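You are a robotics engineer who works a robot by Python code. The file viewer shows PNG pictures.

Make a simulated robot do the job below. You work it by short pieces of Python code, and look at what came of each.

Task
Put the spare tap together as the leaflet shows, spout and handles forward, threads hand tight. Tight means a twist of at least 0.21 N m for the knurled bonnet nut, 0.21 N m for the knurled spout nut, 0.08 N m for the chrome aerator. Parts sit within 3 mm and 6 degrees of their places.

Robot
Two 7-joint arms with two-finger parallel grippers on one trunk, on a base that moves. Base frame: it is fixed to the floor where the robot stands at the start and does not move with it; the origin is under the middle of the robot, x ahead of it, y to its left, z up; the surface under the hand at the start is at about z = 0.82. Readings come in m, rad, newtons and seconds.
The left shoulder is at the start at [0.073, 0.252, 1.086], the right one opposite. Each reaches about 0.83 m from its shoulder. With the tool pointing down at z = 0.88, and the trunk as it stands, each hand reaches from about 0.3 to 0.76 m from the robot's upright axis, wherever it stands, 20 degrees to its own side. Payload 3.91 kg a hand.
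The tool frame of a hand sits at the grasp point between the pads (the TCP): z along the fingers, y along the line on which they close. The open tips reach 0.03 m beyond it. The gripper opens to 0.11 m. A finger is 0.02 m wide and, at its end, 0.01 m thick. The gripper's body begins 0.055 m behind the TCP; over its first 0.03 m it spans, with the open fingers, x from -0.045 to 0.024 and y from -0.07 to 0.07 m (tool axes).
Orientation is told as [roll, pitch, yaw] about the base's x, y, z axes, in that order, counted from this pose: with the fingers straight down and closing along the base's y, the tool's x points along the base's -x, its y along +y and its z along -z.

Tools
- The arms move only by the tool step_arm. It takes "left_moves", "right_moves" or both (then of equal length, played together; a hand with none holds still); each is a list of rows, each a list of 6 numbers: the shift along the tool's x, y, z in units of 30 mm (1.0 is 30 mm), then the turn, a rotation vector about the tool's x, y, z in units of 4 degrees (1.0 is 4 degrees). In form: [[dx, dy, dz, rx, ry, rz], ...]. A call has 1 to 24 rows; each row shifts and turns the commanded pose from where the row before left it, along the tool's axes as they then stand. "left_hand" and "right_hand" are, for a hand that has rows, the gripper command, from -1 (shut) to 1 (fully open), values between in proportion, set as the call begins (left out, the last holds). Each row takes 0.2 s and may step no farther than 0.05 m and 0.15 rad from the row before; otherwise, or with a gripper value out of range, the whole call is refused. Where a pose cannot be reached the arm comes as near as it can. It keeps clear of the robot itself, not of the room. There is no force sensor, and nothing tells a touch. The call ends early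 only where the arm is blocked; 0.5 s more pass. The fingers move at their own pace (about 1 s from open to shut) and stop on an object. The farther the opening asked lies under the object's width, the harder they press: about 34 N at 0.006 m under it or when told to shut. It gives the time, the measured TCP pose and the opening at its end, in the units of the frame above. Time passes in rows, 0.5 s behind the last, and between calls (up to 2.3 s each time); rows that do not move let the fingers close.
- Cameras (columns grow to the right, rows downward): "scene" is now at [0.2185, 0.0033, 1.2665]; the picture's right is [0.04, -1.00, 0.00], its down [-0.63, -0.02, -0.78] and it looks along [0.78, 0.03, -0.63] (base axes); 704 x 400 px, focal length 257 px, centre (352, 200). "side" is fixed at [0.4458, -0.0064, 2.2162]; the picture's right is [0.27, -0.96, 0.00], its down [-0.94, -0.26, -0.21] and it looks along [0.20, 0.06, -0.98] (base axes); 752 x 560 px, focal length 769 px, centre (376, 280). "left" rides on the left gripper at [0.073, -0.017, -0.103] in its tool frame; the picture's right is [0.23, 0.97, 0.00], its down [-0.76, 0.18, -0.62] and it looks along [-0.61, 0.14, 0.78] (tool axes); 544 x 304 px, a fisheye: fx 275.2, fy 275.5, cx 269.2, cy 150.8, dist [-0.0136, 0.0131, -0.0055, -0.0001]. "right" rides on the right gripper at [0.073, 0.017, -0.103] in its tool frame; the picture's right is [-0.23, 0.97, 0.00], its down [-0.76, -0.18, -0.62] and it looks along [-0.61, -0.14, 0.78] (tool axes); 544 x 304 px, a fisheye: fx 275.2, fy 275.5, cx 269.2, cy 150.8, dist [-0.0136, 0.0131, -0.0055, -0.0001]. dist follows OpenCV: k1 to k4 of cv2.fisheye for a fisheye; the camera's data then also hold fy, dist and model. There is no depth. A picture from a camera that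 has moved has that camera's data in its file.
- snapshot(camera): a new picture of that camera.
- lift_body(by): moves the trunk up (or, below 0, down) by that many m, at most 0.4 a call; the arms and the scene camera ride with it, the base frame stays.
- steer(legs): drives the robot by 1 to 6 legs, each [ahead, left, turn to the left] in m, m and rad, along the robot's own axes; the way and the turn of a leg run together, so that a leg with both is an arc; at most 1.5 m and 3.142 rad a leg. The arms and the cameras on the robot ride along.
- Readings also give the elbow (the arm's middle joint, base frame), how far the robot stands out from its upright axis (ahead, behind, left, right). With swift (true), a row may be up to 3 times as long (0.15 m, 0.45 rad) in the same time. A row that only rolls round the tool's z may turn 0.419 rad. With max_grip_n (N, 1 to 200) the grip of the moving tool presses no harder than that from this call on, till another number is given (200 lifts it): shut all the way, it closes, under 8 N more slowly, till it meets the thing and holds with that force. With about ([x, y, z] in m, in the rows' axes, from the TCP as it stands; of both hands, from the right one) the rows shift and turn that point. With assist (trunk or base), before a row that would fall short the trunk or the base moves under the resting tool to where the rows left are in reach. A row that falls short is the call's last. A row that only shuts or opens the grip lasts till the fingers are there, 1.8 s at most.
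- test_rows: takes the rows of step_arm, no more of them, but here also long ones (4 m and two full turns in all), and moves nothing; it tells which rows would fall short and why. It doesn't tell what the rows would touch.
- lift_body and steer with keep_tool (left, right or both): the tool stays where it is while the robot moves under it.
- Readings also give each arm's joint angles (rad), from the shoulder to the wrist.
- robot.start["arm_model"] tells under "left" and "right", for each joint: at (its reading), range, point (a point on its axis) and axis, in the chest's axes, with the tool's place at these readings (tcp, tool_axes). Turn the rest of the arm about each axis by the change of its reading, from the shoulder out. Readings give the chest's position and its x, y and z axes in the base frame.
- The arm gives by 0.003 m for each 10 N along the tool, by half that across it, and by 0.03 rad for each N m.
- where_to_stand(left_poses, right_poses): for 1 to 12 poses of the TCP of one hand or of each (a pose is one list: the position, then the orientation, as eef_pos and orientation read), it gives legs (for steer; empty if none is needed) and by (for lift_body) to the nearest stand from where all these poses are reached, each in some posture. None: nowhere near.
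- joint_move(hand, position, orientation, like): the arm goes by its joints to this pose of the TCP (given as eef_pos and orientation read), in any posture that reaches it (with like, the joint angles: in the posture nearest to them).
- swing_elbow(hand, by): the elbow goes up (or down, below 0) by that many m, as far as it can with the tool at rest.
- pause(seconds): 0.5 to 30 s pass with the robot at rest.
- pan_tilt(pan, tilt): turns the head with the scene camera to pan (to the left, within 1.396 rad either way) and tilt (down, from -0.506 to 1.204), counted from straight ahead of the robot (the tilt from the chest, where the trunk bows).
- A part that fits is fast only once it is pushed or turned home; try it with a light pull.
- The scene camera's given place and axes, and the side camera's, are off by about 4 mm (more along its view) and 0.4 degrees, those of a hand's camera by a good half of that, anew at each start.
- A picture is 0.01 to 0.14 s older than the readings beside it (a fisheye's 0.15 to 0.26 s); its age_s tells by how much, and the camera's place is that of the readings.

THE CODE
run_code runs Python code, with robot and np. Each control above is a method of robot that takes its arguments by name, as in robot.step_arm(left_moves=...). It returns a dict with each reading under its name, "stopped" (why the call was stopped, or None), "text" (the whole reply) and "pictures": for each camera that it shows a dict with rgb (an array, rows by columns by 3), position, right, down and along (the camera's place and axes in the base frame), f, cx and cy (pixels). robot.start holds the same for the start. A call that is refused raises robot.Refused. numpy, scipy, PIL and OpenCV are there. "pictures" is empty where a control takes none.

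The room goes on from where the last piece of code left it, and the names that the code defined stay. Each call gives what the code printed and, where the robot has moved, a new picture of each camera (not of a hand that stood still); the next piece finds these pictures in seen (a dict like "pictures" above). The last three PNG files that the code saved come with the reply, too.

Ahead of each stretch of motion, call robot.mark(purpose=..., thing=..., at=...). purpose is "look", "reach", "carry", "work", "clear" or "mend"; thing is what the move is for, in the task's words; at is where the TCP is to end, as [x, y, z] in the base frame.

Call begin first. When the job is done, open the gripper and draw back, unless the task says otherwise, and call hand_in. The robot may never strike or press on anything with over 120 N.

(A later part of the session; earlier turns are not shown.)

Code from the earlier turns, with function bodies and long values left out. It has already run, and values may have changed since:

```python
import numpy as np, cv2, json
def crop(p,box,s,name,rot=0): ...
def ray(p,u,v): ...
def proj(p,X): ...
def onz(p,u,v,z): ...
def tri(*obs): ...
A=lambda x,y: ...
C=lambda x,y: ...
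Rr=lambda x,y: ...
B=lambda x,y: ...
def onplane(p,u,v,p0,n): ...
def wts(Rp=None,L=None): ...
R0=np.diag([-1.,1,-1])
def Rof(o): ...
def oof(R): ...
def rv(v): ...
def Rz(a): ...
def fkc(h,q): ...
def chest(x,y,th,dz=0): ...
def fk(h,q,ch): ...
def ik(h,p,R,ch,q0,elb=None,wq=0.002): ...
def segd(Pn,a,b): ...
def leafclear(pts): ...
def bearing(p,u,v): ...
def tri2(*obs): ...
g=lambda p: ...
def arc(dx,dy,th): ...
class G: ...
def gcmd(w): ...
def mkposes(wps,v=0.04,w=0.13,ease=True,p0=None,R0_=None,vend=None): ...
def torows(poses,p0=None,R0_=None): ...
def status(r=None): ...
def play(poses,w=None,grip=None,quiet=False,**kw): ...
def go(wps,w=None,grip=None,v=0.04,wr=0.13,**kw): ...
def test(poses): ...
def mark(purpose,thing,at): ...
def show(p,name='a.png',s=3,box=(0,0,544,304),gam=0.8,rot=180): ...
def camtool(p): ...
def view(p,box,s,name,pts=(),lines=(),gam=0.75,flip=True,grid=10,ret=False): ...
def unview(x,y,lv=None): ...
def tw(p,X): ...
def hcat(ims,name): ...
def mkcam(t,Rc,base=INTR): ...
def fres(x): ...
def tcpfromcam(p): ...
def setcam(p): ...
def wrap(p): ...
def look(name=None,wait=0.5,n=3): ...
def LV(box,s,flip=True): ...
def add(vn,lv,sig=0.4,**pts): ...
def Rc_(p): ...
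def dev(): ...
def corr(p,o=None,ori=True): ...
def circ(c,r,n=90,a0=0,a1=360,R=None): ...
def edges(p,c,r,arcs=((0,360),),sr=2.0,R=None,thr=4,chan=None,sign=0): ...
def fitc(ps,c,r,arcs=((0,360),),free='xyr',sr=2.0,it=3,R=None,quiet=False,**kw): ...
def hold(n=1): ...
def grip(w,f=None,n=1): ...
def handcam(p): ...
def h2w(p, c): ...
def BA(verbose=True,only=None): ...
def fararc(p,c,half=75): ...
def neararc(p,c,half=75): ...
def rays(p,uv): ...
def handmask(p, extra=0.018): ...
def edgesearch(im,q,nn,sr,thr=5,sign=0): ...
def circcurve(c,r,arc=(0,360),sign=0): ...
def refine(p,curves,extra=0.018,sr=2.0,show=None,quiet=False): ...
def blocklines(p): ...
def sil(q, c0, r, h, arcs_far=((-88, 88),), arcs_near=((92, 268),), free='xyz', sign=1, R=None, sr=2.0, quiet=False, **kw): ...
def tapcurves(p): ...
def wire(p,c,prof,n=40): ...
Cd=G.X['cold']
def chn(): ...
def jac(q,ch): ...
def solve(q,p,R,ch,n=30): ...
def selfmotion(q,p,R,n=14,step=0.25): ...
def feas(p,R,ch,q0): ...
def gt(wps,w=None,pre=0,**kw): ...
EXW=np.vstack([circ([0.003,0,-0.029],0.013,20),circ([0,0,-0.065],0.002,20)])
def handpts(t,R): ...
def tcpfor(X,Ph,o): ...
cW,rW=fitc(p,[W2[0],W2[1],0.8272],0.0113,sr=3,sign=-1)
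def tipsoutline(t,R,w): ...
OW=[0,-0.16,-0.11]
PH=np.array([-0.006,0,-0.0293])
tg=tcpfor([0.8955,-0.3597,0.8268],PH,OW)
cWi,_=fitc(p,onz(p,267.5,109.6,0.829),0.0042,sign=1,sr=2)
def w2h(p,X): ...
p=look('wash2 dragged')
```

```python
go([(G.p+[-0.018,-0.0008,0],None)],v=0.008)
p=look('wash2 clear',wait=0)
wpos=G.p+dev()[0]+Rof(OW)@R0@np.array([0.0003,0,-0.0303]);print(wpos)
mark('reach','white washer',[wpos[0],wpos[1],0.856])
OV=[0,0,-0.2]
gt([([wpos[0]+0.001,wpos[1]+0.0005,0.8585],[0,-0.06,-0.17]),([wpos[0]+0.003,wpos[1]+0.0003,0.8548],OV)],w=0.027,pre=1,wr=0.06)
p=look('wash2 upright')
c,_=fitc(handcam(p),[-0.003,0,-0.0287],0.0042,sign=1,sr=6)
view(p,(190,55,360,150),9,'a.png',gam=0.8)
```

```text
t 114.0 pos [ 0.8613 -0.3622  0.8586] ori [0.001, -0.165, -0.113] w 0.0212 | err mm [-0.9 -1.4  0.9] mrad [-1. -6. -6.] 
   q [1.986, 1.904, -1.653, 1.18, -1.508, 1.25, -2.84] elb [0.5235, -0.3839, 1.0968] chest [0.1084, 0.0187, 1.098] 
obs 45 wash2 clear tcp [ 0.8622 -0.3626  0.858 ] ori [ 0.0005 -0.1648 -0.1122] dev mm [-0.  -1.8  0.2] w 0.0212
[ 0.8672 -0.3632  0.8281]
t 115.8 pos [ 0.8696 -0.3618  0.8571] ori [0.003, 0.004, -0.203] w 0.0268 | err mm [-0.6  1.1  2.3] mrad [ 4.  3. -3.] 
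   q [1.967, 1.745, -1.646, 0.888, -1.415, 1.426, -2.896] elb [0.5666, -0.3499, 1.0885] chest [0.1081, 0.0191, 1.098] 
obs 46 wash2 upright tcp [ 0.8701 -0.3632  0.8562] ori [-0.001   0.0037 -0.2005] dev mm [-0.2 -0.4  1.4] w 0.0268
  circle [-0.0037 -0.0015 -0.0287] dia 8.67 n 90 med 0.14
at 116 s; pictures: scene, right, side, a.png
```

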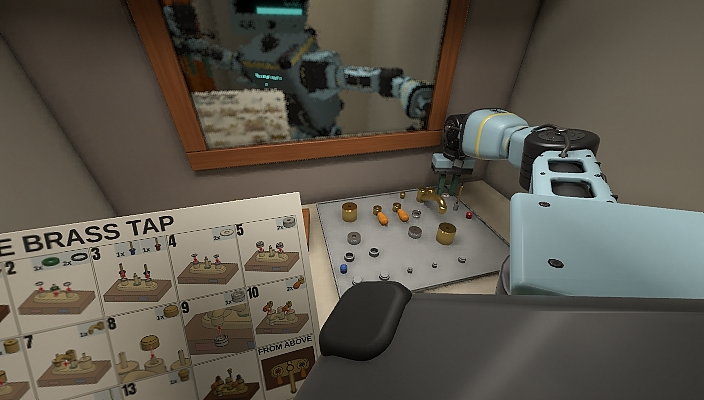

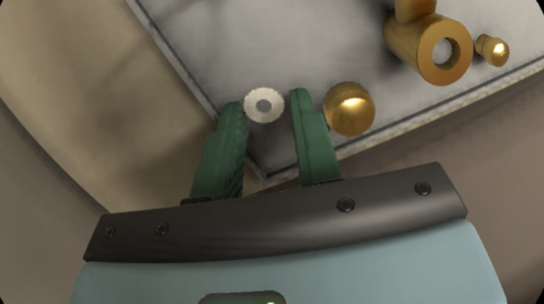

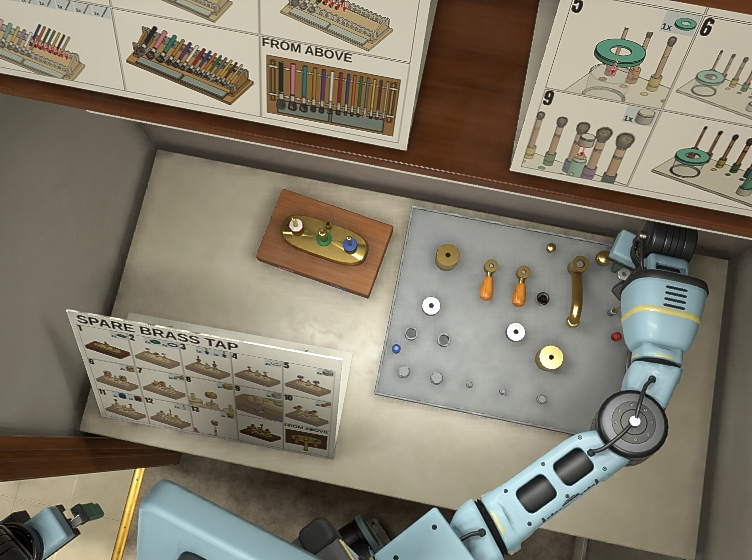

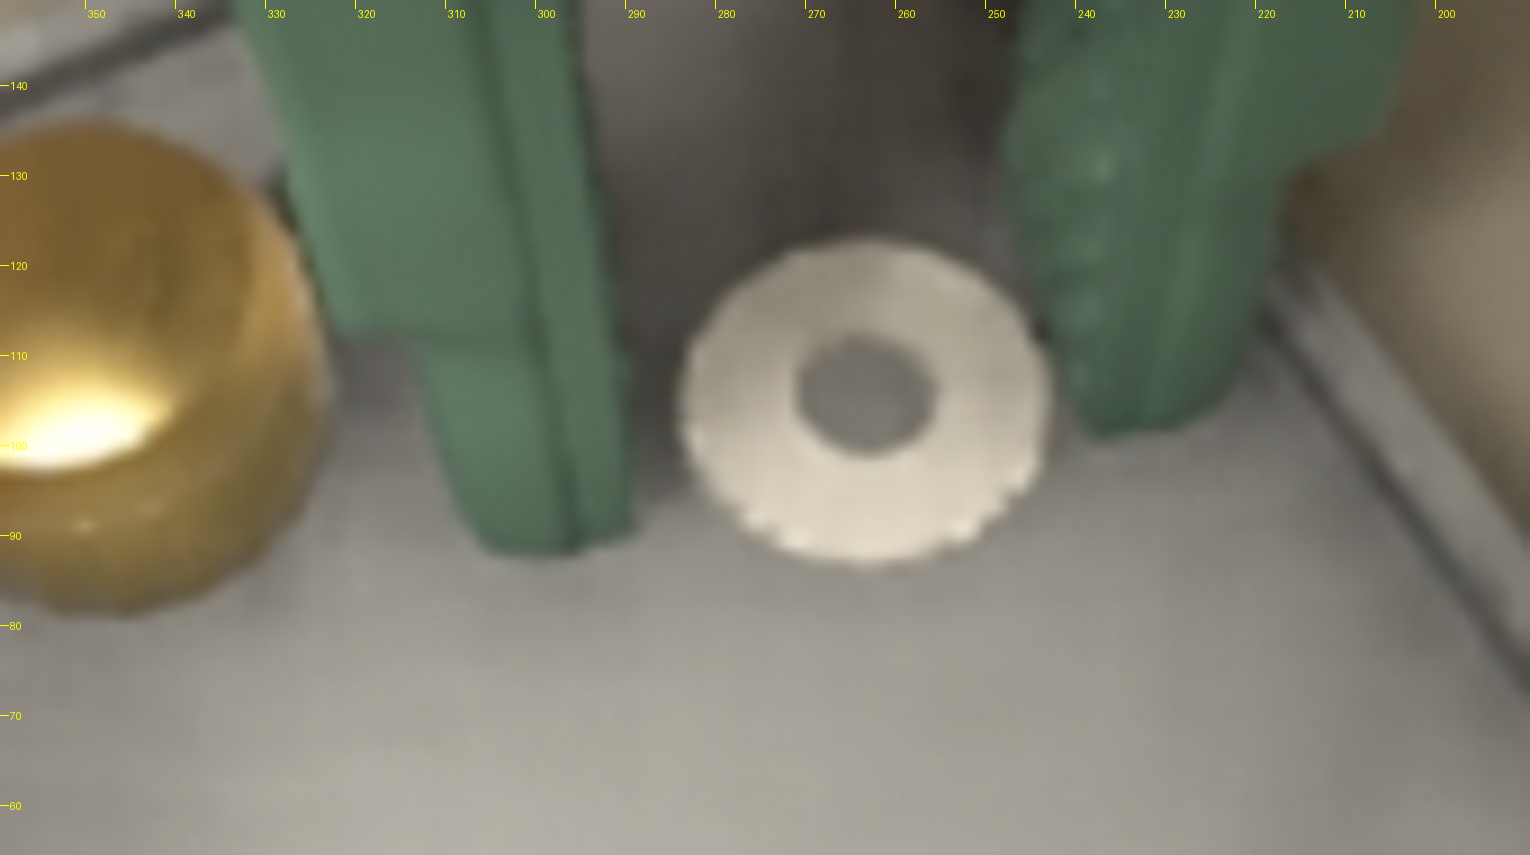

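```python
go([(G.p+Rz(-0.2)@np.array([-0.0022,-0.0012,-0.0003]),None)],quiet=True)
grip(0,8)
pg=look('wash2 gripped',wait=0)
a=view(pg,(225,75,315,145),9,'',gam=0.8,ret=True)
if 0.020<pg['w']<0.023:
    mark('carry','white washer',[Cd[0],Cd[1],0.928])
    go([(G.p+[0,0,0.006],None),(G.p+[-0.008,0.002,0.055],None)],v=0.015)
    p=look('wash2 lifted')
    b=view(p,(225,75,315,145),9,'',gam=0.8,ret=True);hcat([a,b],'a.png')
else: a.save('a.png')
```

```text
t 117.7 pos [ 0.8681 -0.3652  0.857 ] ori [-0.001, -0.005, -0.201] w 0.0209 | err mm [ 0.2 -1.6  2.5] mrad [-2. -5. -1.] 
   q [1.962, 1.759, -1.642, 0.913, -1.421, 1.414, -2.885] elb [0.5639, -0.3481, 1.0915] chest [0.1081, 0.0187, 1.098] 
obs 47 wash2 gripped tcp [ 0.8693 -0.3642  0.8573] ori [-0.0029 -0.0071 -0.1999] dev mm [ 1.5 -0.6  2.8] w 0.0209
t 119.4 pos [ 0.859  -0.362   0.9116] ori [-0.003, -0.004, -0.199] w 0.0209 | err mm [-0.9 -0.4  2.1] mrad [-4. -3.  1.] 
   q [1.997, 1.81, -1.456, 0.995, -1.557, 1.59, -2.841] elb [0.5496, -0.3644, 1.0935] chest [0.108, 0.017, 1.0959] 
obs 48 wash2 lifted tcp [ 0.8604 -0.363   0.911 ] ori [-0.0033 -0.0043 -0.1991] dev mm [ 0.5 -1.4  1.5] w 0.0209
at 120 s; pictures: scene, right, side, a.png
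```

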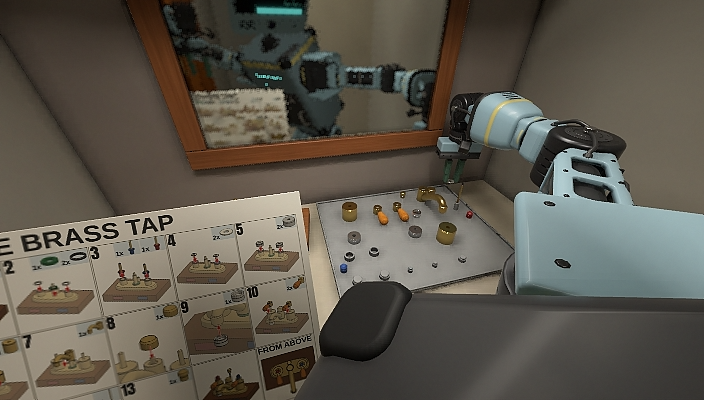

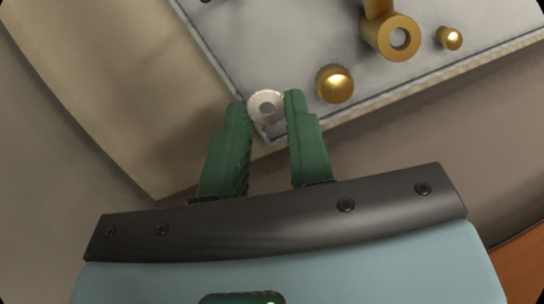

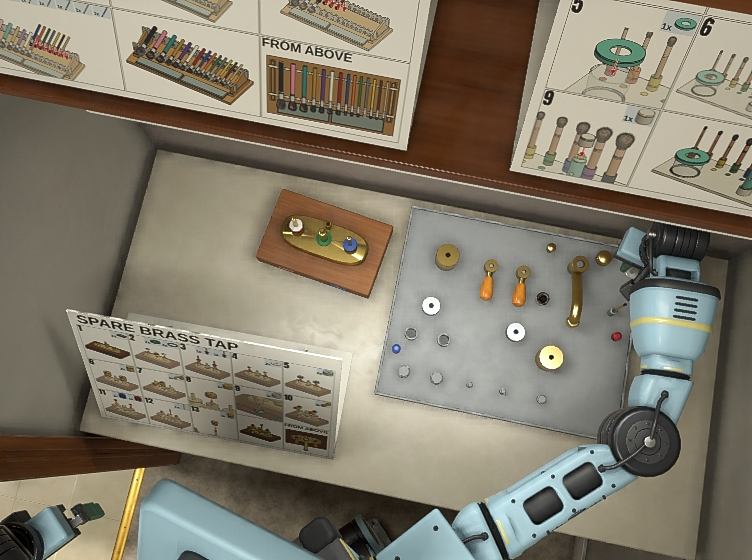

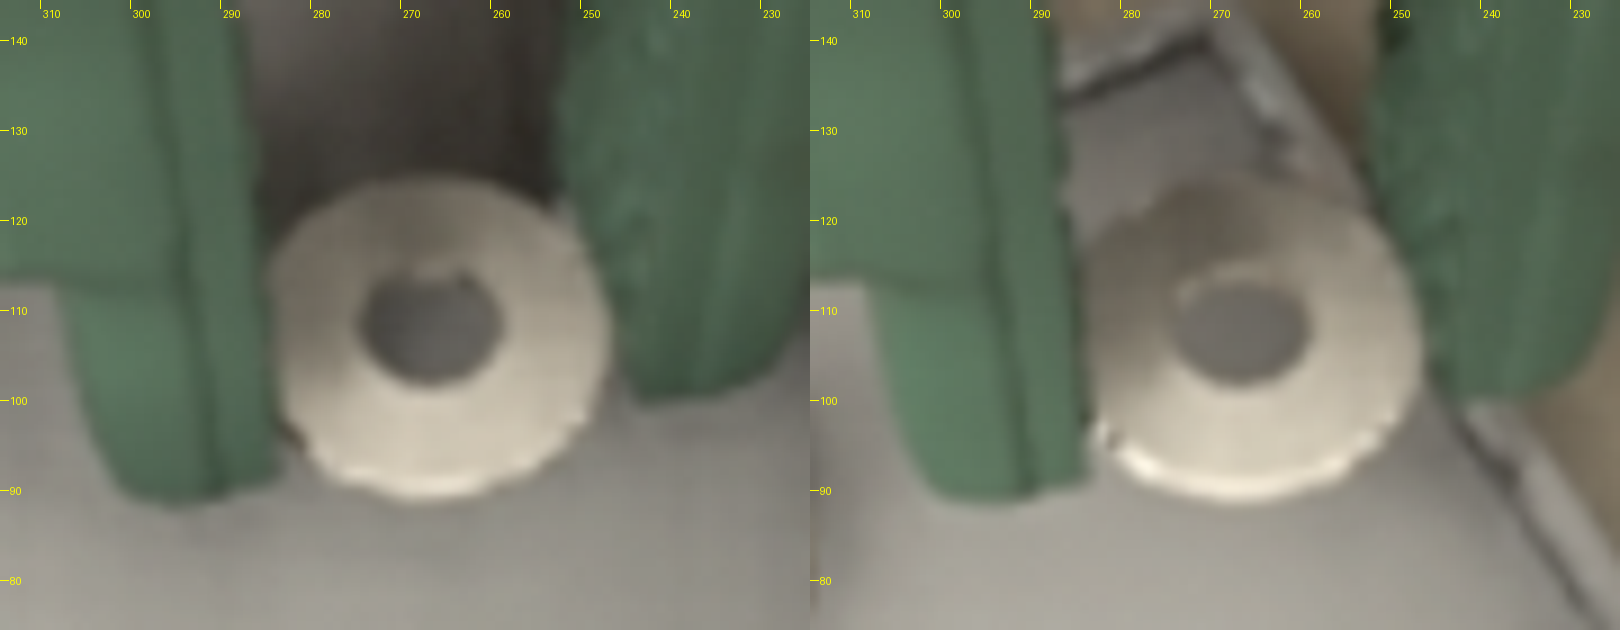

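```python
hc=handcam(pg);cw,_=fitc(hc,[-0.0018,0,-0.0287],0.0043,((90,270),),sign=1,sr=3);cw2,_=fitc(hc,cw,0.0113,((-70,70),),free='xy',sign=-1)
cw=np.array([cw2[0],cw[1],-0.0293])
gt([([0.845,-0.35,0.965],[0,0,-0.2]),([0.79,-0.15,0.99],[0,0,-0.1]),([0.773,0.10,0.997],[0,0,0]),([Cd[0]-cw[0],Cd[1]+0.0008,0.99],None),([Cd[0]-cw[0],Cd[1]+0.0008,0.9715],[0,0,0])])
p=look('wash2 over cold');refine(p,tapcurves(p),extra=EXW)
print(h2w(p,cw),Cd)
view(p,(225,45,315,135),12,'a.png',gam=0.8,lines=wire(p,Cd,[(0.897,0.0125),(0.8697,0.0125),(0.9375,0.003)]))
```

```text
circle [-0.0016 -0.0002 -0.0287] dia 8.88 n 45 med 0.07
  circle [-0.0019 -0.0001 -0.0287] dia 22.60 n 32 med 0.12
t 123.4 pos [0.7737 0.1336 0.9753] ori [0.003, 0.002, -0.001] w 0.0209 | err mm [ 1.2 -0.9  3.8] mrad [ 3.  2. -1.] 
   q [2.054, 1.054, -1.264, 1.405, -1.637, 1.824, -1.888] elb [0.6529, -0.1427, 1.0902] chest [0.1099, 0.0183, 1.0991] 
obs 49 wash2 over cold tcp [0.7735 0.1338 0.9731] ori [0.0044 0.0037 0.0014] dev mm [ 1.1 -0.7  1.6] w 0.0209
  refine [ 0.5  0.4 -0.8 -0.5  0.2  0.1] n 125 med 0.14 bias [(0, 29, 0.08), (1, 19, 0.06), (2, 31, 0.05), (3, 11, -0.03), (4, 15, 0.08), (5, 20, -0.34)]
[0.772  0.1341 0.943 ] [0.7706 0.1337 0.8927]
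at 124 s; pictures: scene, right, side, a.png
```

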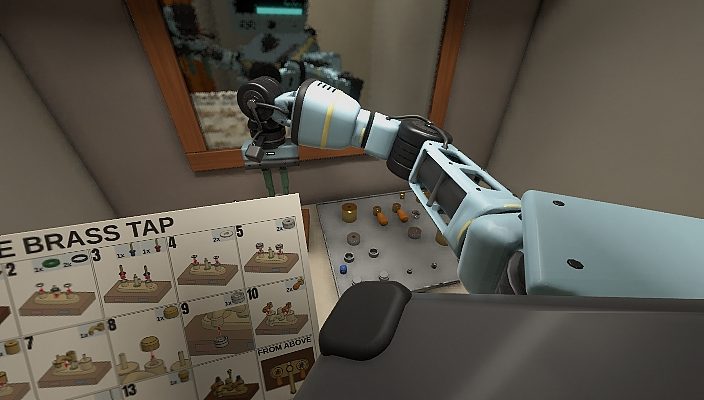

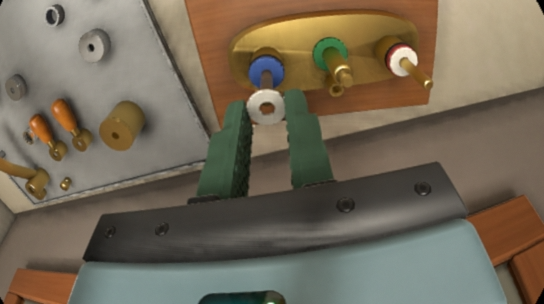

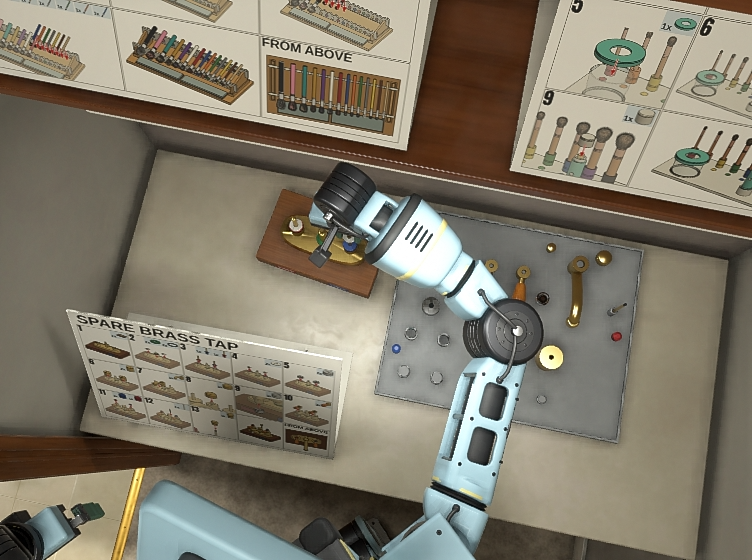

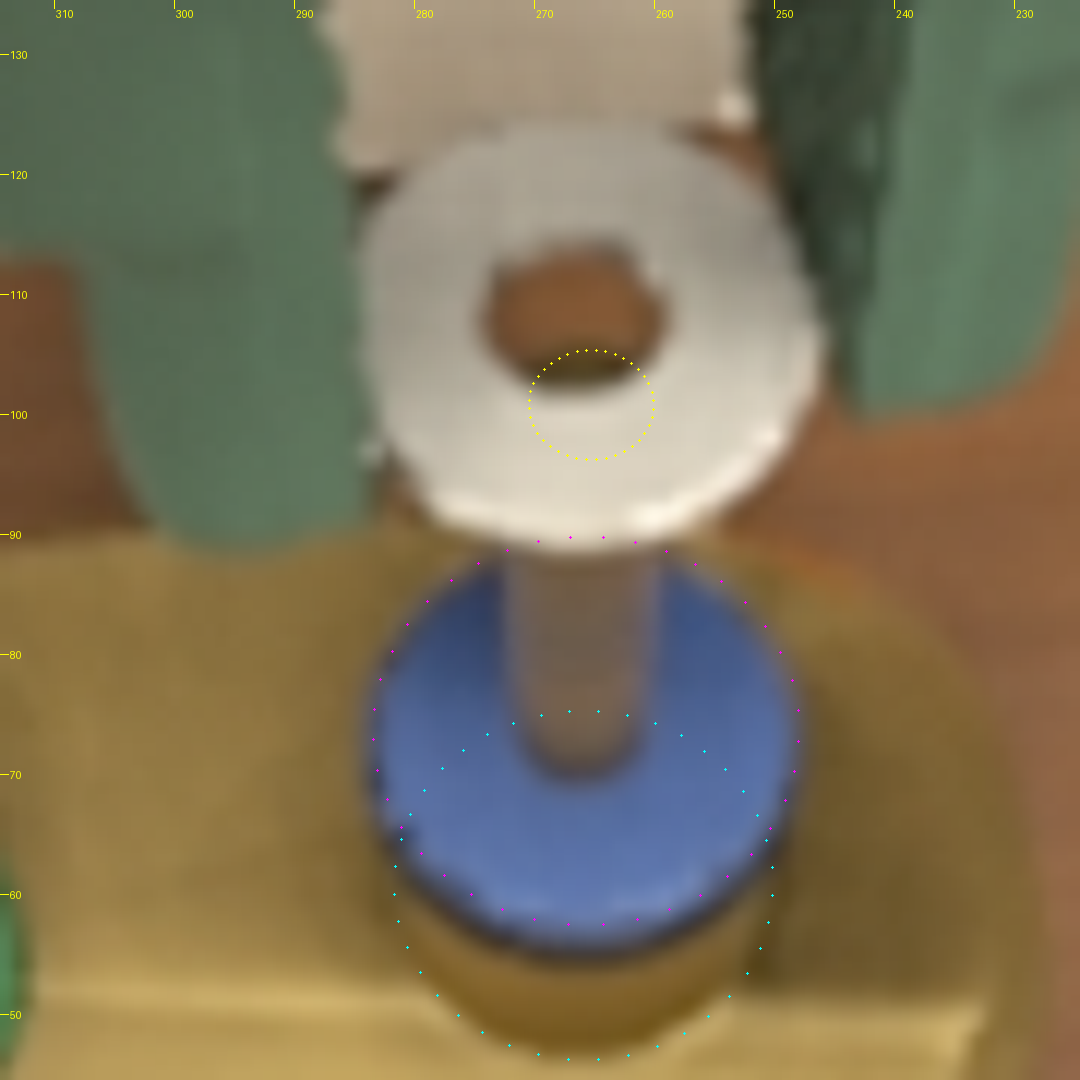

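```python
import inspect
status()
print(G.p, oof(G.R))
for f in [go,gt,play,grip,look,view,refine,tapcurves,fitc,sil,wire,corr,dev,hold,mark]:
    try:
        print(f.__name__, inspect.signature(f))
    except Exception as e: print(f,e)
print(len(G.obs), G.tap)
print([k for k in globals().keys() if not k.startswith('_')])
```

```text
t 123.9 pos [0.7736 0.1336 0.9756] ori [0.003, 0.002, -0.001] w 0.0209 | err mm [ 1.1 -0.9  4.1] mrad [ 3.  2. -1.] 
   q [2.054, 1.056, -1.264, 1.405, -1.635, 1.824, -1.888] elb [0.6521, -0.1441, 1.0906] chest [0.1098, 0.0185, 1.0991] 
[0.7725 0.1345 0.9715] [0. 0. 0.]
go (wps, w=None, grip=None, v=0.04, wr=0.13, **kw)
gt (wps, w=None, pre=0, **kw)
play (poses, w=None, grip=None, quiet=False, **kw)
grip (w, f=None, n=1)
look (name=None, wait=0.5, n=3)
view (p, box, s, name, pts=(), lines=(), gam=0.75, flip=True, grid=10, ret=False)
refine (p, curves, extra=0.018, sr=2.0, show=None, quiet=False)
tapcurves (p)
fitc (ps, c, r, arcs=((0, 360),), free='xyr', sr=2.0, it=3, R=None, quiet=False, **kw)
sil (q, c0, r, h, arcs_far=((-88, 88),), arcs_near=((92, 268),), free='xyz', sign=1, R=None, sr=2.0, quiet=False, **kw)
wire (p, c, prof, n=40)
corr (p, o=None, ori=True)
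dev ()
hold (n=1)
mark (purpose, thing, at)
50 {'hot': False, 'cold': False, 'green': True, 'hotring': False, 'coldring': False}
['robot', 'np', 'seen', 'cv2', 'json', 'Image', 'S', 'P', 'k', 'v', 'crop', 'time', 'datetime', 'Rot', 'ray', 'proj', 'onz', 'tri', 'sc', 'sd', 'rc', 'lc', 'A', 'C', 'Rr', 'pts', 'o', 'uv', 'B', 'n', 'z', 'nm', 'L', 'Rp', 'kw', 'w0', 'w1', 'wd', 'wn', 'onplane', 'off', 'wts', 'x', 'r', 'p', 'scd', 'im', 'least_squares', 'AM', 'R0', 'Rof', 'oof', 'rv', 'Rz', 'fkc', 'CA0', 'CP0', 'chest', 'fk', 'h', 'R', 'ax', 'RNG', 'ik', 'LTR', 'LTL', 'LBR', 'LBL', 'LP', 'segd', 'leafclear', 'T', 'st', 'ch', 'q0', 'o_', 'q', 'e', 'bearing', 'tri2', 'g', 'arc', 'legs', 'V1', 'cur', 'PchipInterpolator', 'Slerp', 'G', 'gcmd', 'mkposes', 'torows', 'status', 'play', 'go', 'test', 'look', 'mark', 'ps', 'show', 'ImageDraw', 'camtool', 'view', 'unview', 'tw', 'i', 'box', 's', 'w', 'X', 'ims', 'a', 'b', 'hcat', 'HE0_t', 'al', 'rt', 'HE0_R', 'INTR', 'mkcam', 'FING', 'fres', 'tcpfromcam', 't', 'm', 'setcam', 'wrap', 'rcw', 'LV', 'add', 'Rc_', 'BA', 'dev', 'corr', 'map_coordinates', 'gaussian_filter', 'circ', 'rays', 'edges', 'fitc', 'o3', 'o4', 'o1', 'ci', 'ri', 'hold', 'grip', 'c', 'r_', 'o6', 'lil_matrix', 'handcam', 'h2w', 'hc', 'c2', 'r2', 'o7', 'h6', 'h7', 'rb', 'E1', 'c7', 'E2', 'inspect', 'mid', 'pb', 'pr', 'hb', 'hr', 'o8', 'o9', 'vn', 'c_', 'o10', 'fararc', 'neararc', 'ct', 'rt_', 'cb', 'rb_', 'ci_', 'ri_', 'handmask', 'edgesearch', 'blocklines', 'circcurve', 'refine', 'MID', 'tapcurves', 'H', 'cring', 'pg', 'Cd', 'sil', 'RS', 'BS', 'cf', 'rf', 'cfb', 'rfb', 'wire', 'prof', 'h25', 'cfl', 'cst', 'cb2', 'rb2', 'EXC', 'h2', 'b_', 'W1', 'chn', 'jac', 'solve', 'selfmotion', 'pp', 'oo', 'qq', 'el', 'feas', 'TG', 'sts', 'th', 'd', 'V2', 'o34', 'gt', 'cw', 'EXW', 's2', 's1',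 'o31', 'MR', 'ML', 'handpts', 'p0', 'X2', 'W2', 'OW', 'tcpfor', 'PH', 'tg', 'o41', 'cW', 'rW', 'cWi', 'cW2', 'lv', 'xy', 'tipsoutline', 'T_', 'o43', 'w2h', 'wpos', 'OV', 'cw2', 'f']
at 124 s; pictures: none, as the robot has not moved
```

```python
mark('carry','white washer',[0.7713,0.1345,0.928])
r=go([(G.p+np.array([-0.0012,0,-0.0035]),None),(G.p+np.array([-0.0012,0,-0.011]),None)],v=0.005)
p=look('w2a')
refine(p,tapcurves(p))
print(p['t'],p['tr'], dev())
view(p,(190,60,350,190),6,'a.png')
```

```text
t 124.9 pos [0.7709 0.1329 0.9627] ori [0.003, 0.002, -0.001] w 0.0209 | err mm [-0.4 -1.6  2.2] mrad [ 3.  2. -1.] 
   q [2.03, 1.065, -1.267, 1.424, -1.639, 1.801, -1.881] elb [0.6539, -0.1461, 1.0858] chest [0.1099, 0.0185, 1.0991] 
obs 50 w2a tcp [0.7714 0.1326 0.9621] ori [ 0.0042  0.0016 -0.001 ] dev mm [ 0.2 -1.9  1.6] w 0.0209
  refine [ 0.5  0.5 -1.1 -0.7  0.9  1.1] n 126 med 0.18 bias [(0, 31, 0.04), (1, 19, 0.23), (2, 31, 0.09), (3, 11, 0.05), (4, 14, 0.02), (5, 20, -0.44)]
[0.7714 0.1326 0.9621] [0.7719 0.1331 0.961 ] (array([ 0.0002, -0.0019,  0.0016]), array([ 0.0042,  0.0016, -0.001 ]))
at 125 s; pictures: scene, right, side, a.png
```

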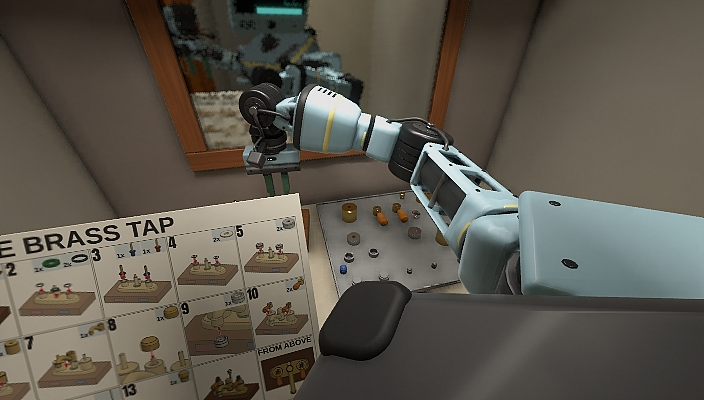

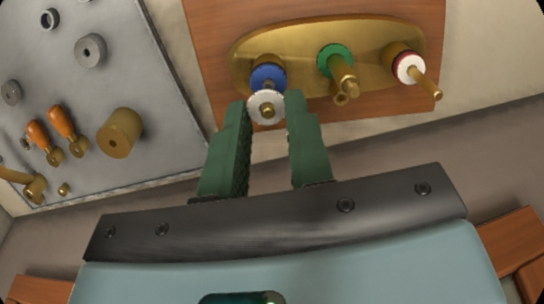

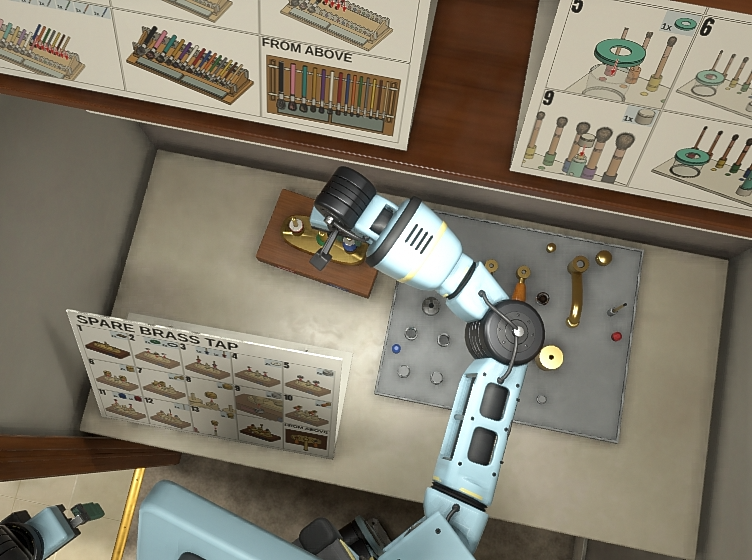

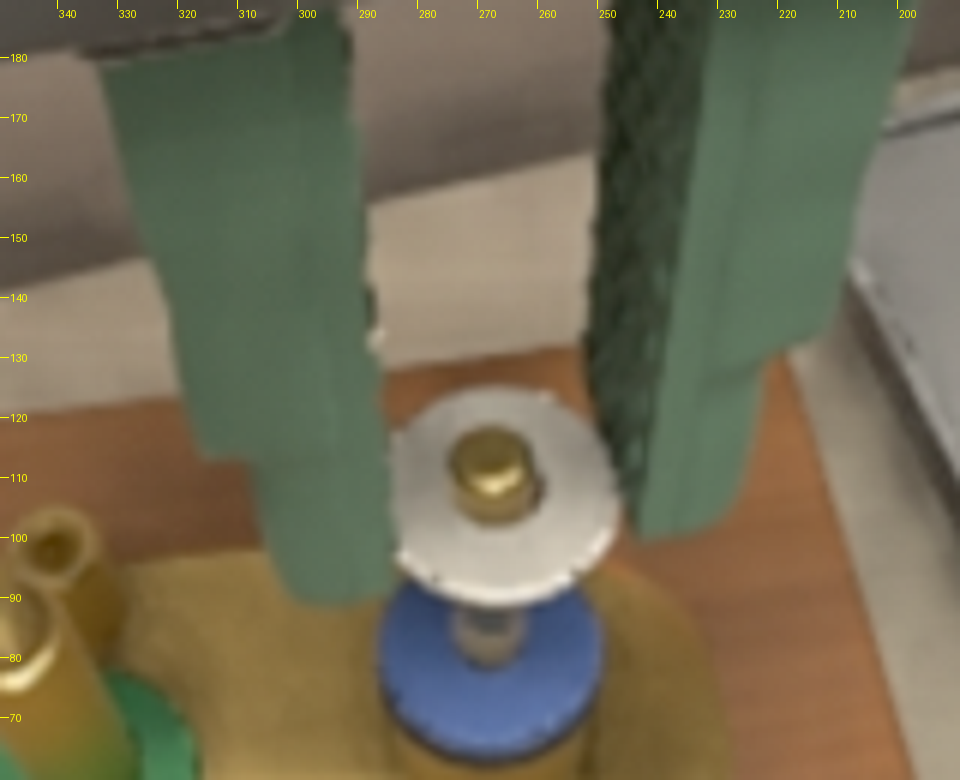

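```python
r=go([(G.p+np.array([-0.0003,0.0005,-0.0325]),None)],v=0.012)
p=look('w2b')
refine(p,tapcurves(p))
print(p['t'],p['tr'], dev())
view(p,(190,60,350,190),6,'a.png')
```

```text
t 126.8 pos [0.7714 0.134  0.9301] ori [0.003, 0.002, -0.001] w 0.0209 | err mm [ 0.4 -1.   2.1] mrad [ 3.  2. -1.] 
   q [1.97, 1.072, -1.278, 1.438, -1.655, 1.733, -1.878] elb [0.652, -0.1457, 1.0726] chest [0.1098, 0.0185, 1.0991] 
obs 51 w2b tcp [0.7704 0.1348 0.9296] ori [ 0.0046  0.0035 -0.0003] dev mm [-0.5 -0.2  1.6] w 0.0209
  refine [ 1.6 -0.5 -0.2 -1.5  0.5  1. ] n 130 med 0.18 bias [(0, 32, 0.04), (1, 20, 0.14), (2, 30, 0.02), (3, 14, -0.16), (4, 14, -0.22), (5, 20, -0.25)]
[0.7704 0.1348 0.9296] [0.772  0.1343 0.9294] (array([-0.0005, -0.0002,  0.0016]), array([ 0.0046,  0.0035, -0.0003]))
at 127 s; pictures: scene, right, side, a.png
```

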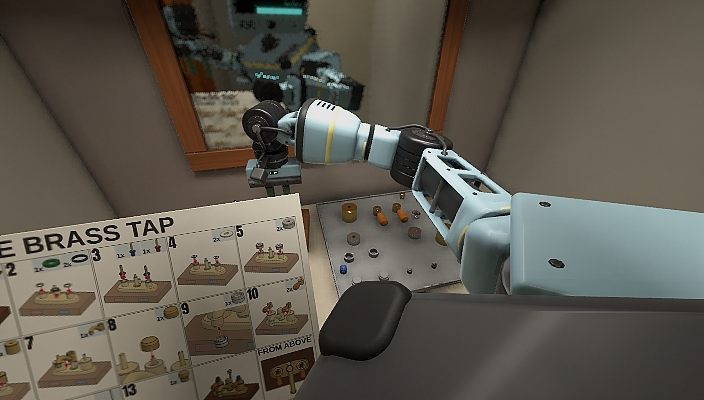

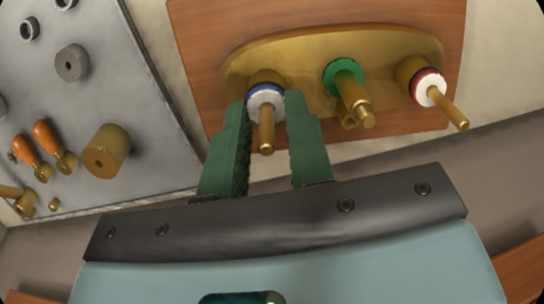

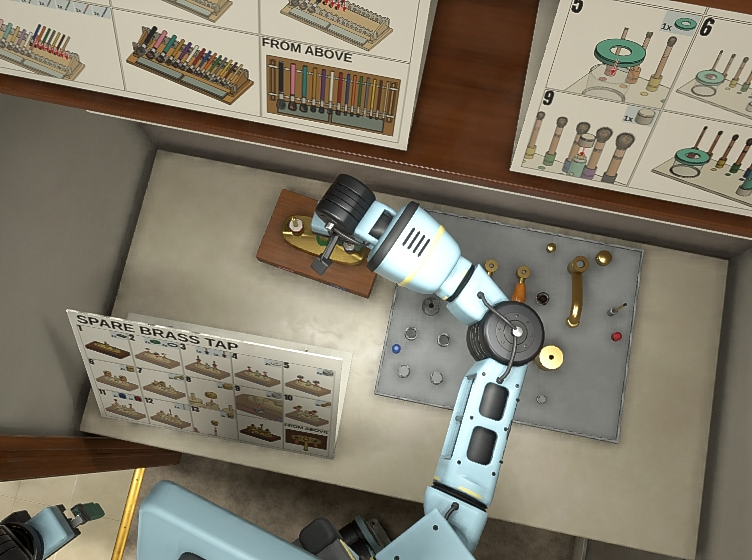

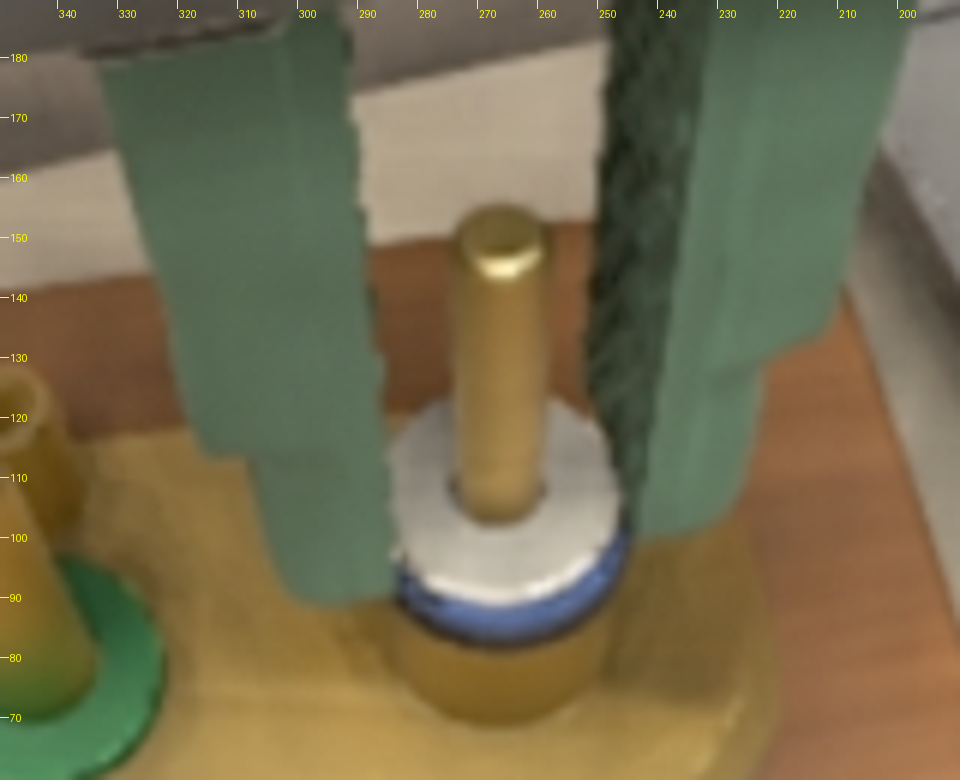

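```python
r=go([(G.p+np.array([-0.0003,0.0,-0.0012]),None)],v=0.012)
mark('clear','white washer',list(G.p))
grip(0.032)
p=look('w2c')
view(p,(190,40,470,190),4,'a.png')
```

```text
t 127.8 pos [0.7713 0.134  0.9308] ori [0.003, 0.002, -0.001] w 0.0209 | err mm [ 0.6 -1.   4. ] mrad [ 3.  2. -1.] 
   q [1.969, 1.073, -1.278, 1.438, -1.655, 1.73, -1.878] elb [0.652, -0.1457, 1.0726] chest [0.1098, 0.0184, 1.0991] 
t 128.3 pos [0.7713 0.134  0.9308] ori [0.003, 0.002, -0.001] w 0.032 | err mm [ 0.6 -1.   4. ] mrad [ 3.  2. -1.] 
   q [1.969, 1.073, -1.278, 1.438, -1.655, 1.731, -1.878] elb [0.652, -0.1457, 1.0726] chest [0.1098, 0.0185, 1.0991] 
obs 52 w2c tcp [0.7727 0.1329 0.9289] ori [0.0025 0.0025 0.0014] dev mm [ 2.  -2.1  2.1] w 0.032
at 129 s; pictures: scene, right, side, a.png
```

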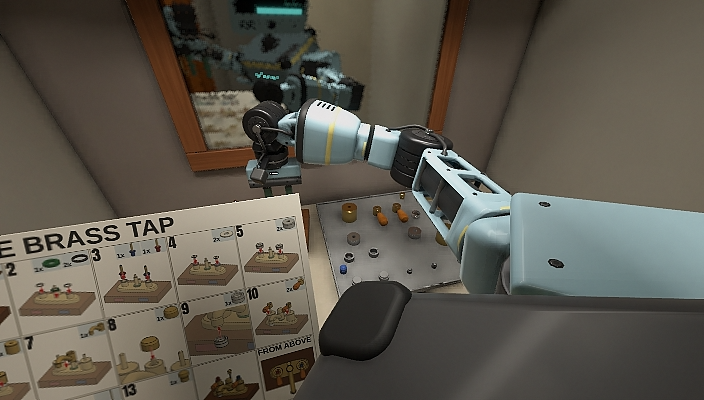

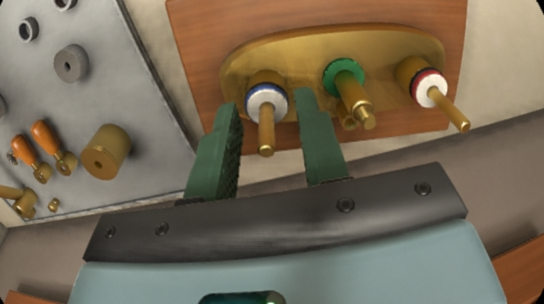

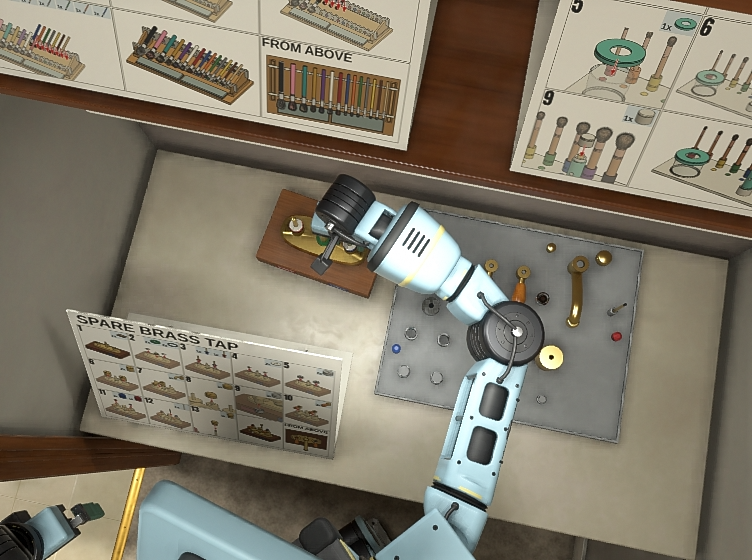

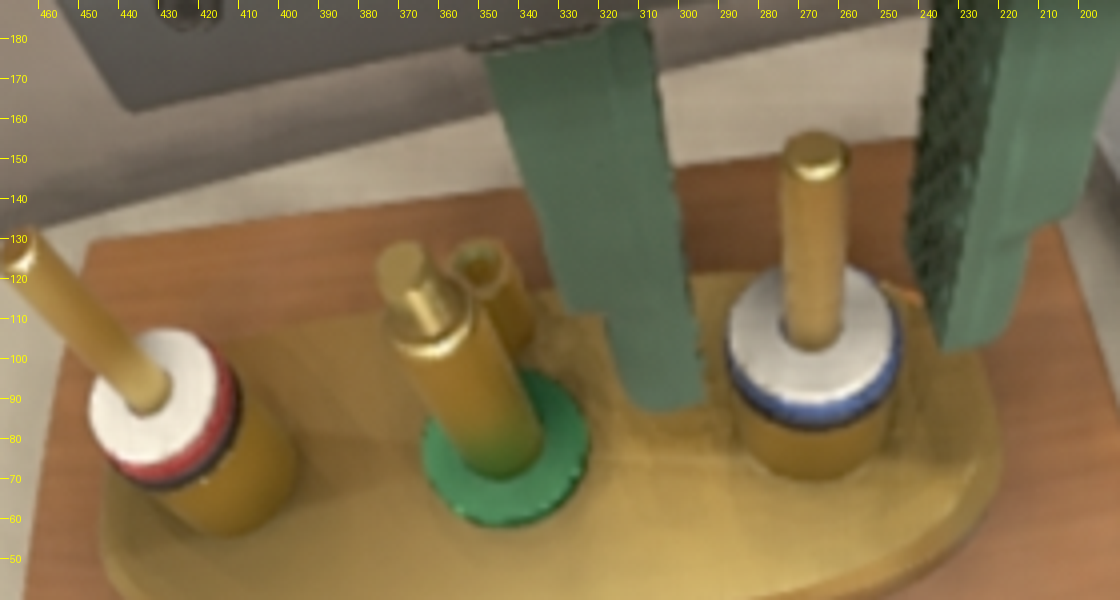

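```python
print({k:np.round(v,4).tolist() for k,v in G.X.items() if k.startswith('nut') or k.startswith('cov')})
n1=np.array(G.X['nut1'])
mark('reach','bonnet nut',[n1[0],n1[1],0.859])
p0=G.p.copy()
r=gt([(p0+[0,0,0.03],None),(np.array([0.766,0.118,0.982]),None),(np.array([0.728,0.01,0.96]),None),(np.array([n1[0],n1[1],0.893]),[0,0,0])],w=0.05)
p=look('n1a')
view(p,(170,20,370,190),5,'a.png')
```

```text
{'cov1': [0.8056, -0.0396, 0.8654], 'cov2': [0.6741, -0.2599, 0.8654], 'nut1': [0.7124, -0.0337, 0.8414], 'nut2': [0.7062, -0.1932, 0.8414]}
t 131.0 pos [ 0.7122 -0.0348  0.8947] ori [0.005, 0.001, -0.001] w 0.0497 | err mm [-0.2 -1.1  1.7] mrad [ 5.  1. -1.] 
   q [1.789, 1.632, -1.286, 1.97, -1.562, 1.532, -1.887] elb [0.5921, -0.3192, 1.0935] chest [0.1098, 0.0184, 1.0991] 
obs 53 n1a tcp [ 0.7133 -0.0343  0.8923] ori [ 0.0023  0.0025 -0.001 ] dev mm [ 0.9 -0.7 -0.7] w 0.0497
at 132 s; pictures: scene, right, side, a.png
```

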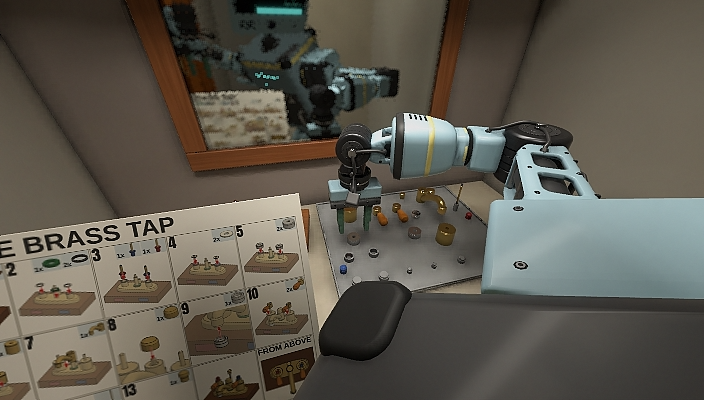

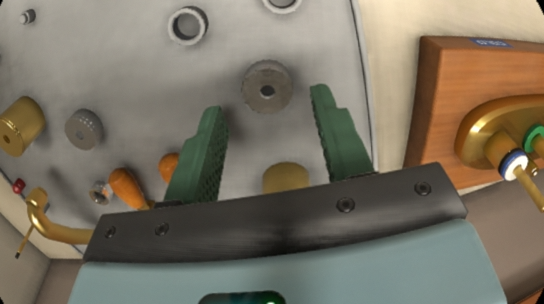

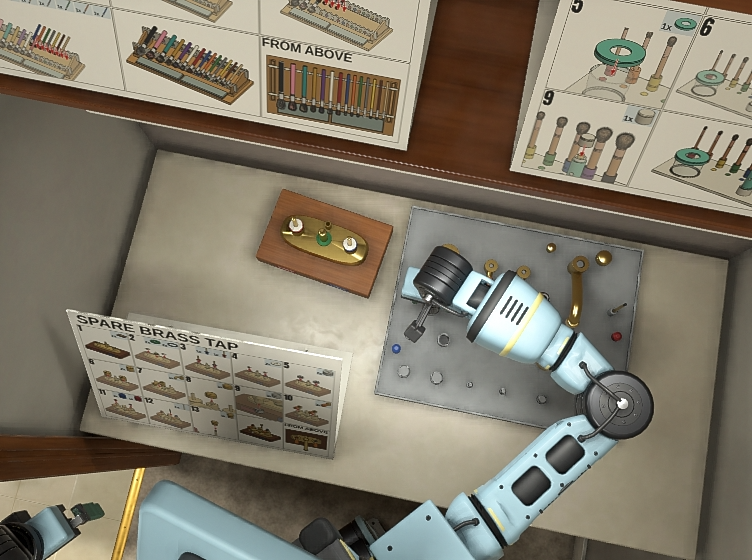

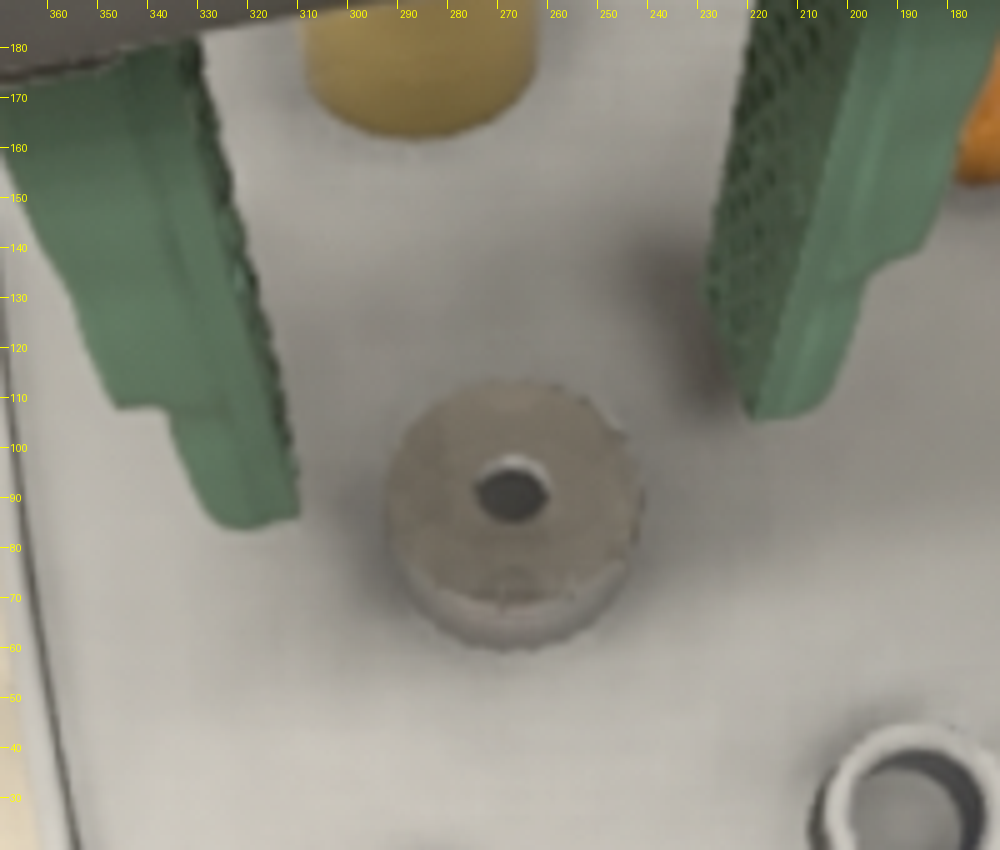

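```python
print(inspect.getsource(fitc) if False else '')
p=G.obs[-1]
c,rr=None,None
res=fitc([p],np.array([0.7124,-0.0337,0.8414]),0.0165,arcs=((-100,100),),free='xyr')
print(res)
res2=sil(p,np.array([0.7124,-0.0337,0.8414]),0.0165,0.0154,free='xyr')
print(res2)
print(onz(p,unview((170,20,370,190),5,(511,489)) if False else (267.8,92.2),0.8414))
```

```text
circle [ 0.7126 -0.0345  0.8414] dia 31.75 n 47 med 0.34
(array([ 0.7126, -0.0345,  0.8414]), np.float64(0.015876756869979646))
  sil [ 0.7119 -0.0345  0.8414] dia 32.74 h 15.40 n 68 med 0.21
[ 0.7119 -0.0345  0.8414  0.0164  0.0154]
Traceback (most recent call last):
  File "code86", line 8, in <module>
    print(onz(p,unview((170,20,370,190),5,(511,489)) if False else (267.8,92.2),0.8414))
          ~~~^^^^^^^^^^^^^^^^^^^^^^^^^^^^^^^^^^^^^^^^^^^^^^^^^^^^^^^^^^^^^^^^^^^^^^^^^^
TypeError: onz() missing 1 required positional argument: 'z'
at 132 s; pictures: none, as the robot has not moved
```

```python
p=G.obs[-1]
d=np.array([0.7122,-0.0345,0.8595])-p['t']
r=go([(G.p+d+[-0.0003,0,0],None)],v=0.02,w=0.044)
grip(0,15)
p=look('n1b')
hc=handcam(p)
res2=sil(hc,np.array([0,0,-0.018]),0.0163,0.0154,arcs_far=((-45,45),),arcs_near=((135,225),),free='xyz')
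print(res2)
view(p,(190,50,350,190),6,'a.png')
```

```text
t 132.6 pos [ 0.7112 -0.0335  0.8639] ori [0.005, 0.001, -0.001] w 0.0441 | err mm [0.2 0.3 3.7] mrad [ 5.  1. -1.] 
   q [1.733, 1.627, -1.326, 1.97, -1.599, 1.442, -1.878] elb [0.5906, -0.3188, 1.0929] chest [0.1099, 0.0184, 1.0991] 
t 133.6 pos [ 0.7112 -0.0335  0.864 ] ori [0.005, 0.001, -0.001] w 0.0322 | err mm [0.2 0.3 3.8] mrad [ 5.  1. -1.] 
   q [1.733, 1.627, -1.326, 1.97, -1.599, 1.442, -1.878] elb [0.5906, -0.3188, 1.0929] chest [0.1098, 0.0185, 1.0991] 
obs 54 n1b tcp [ 0.7108 -0.0332  0.8615] ori [0.0038 0.0038 0.0013] dev mm [-0.1  0.6  1.2] w 0.0319
  sil [-0.0024  0.0007 -0.0132] dia 32.60 h 15.40 n 20 med 0.10
[-0.0024  0.0007 -0.0132  0.0163  0.0154]
at 134 s; pictures: scene, right, side, a.png
```

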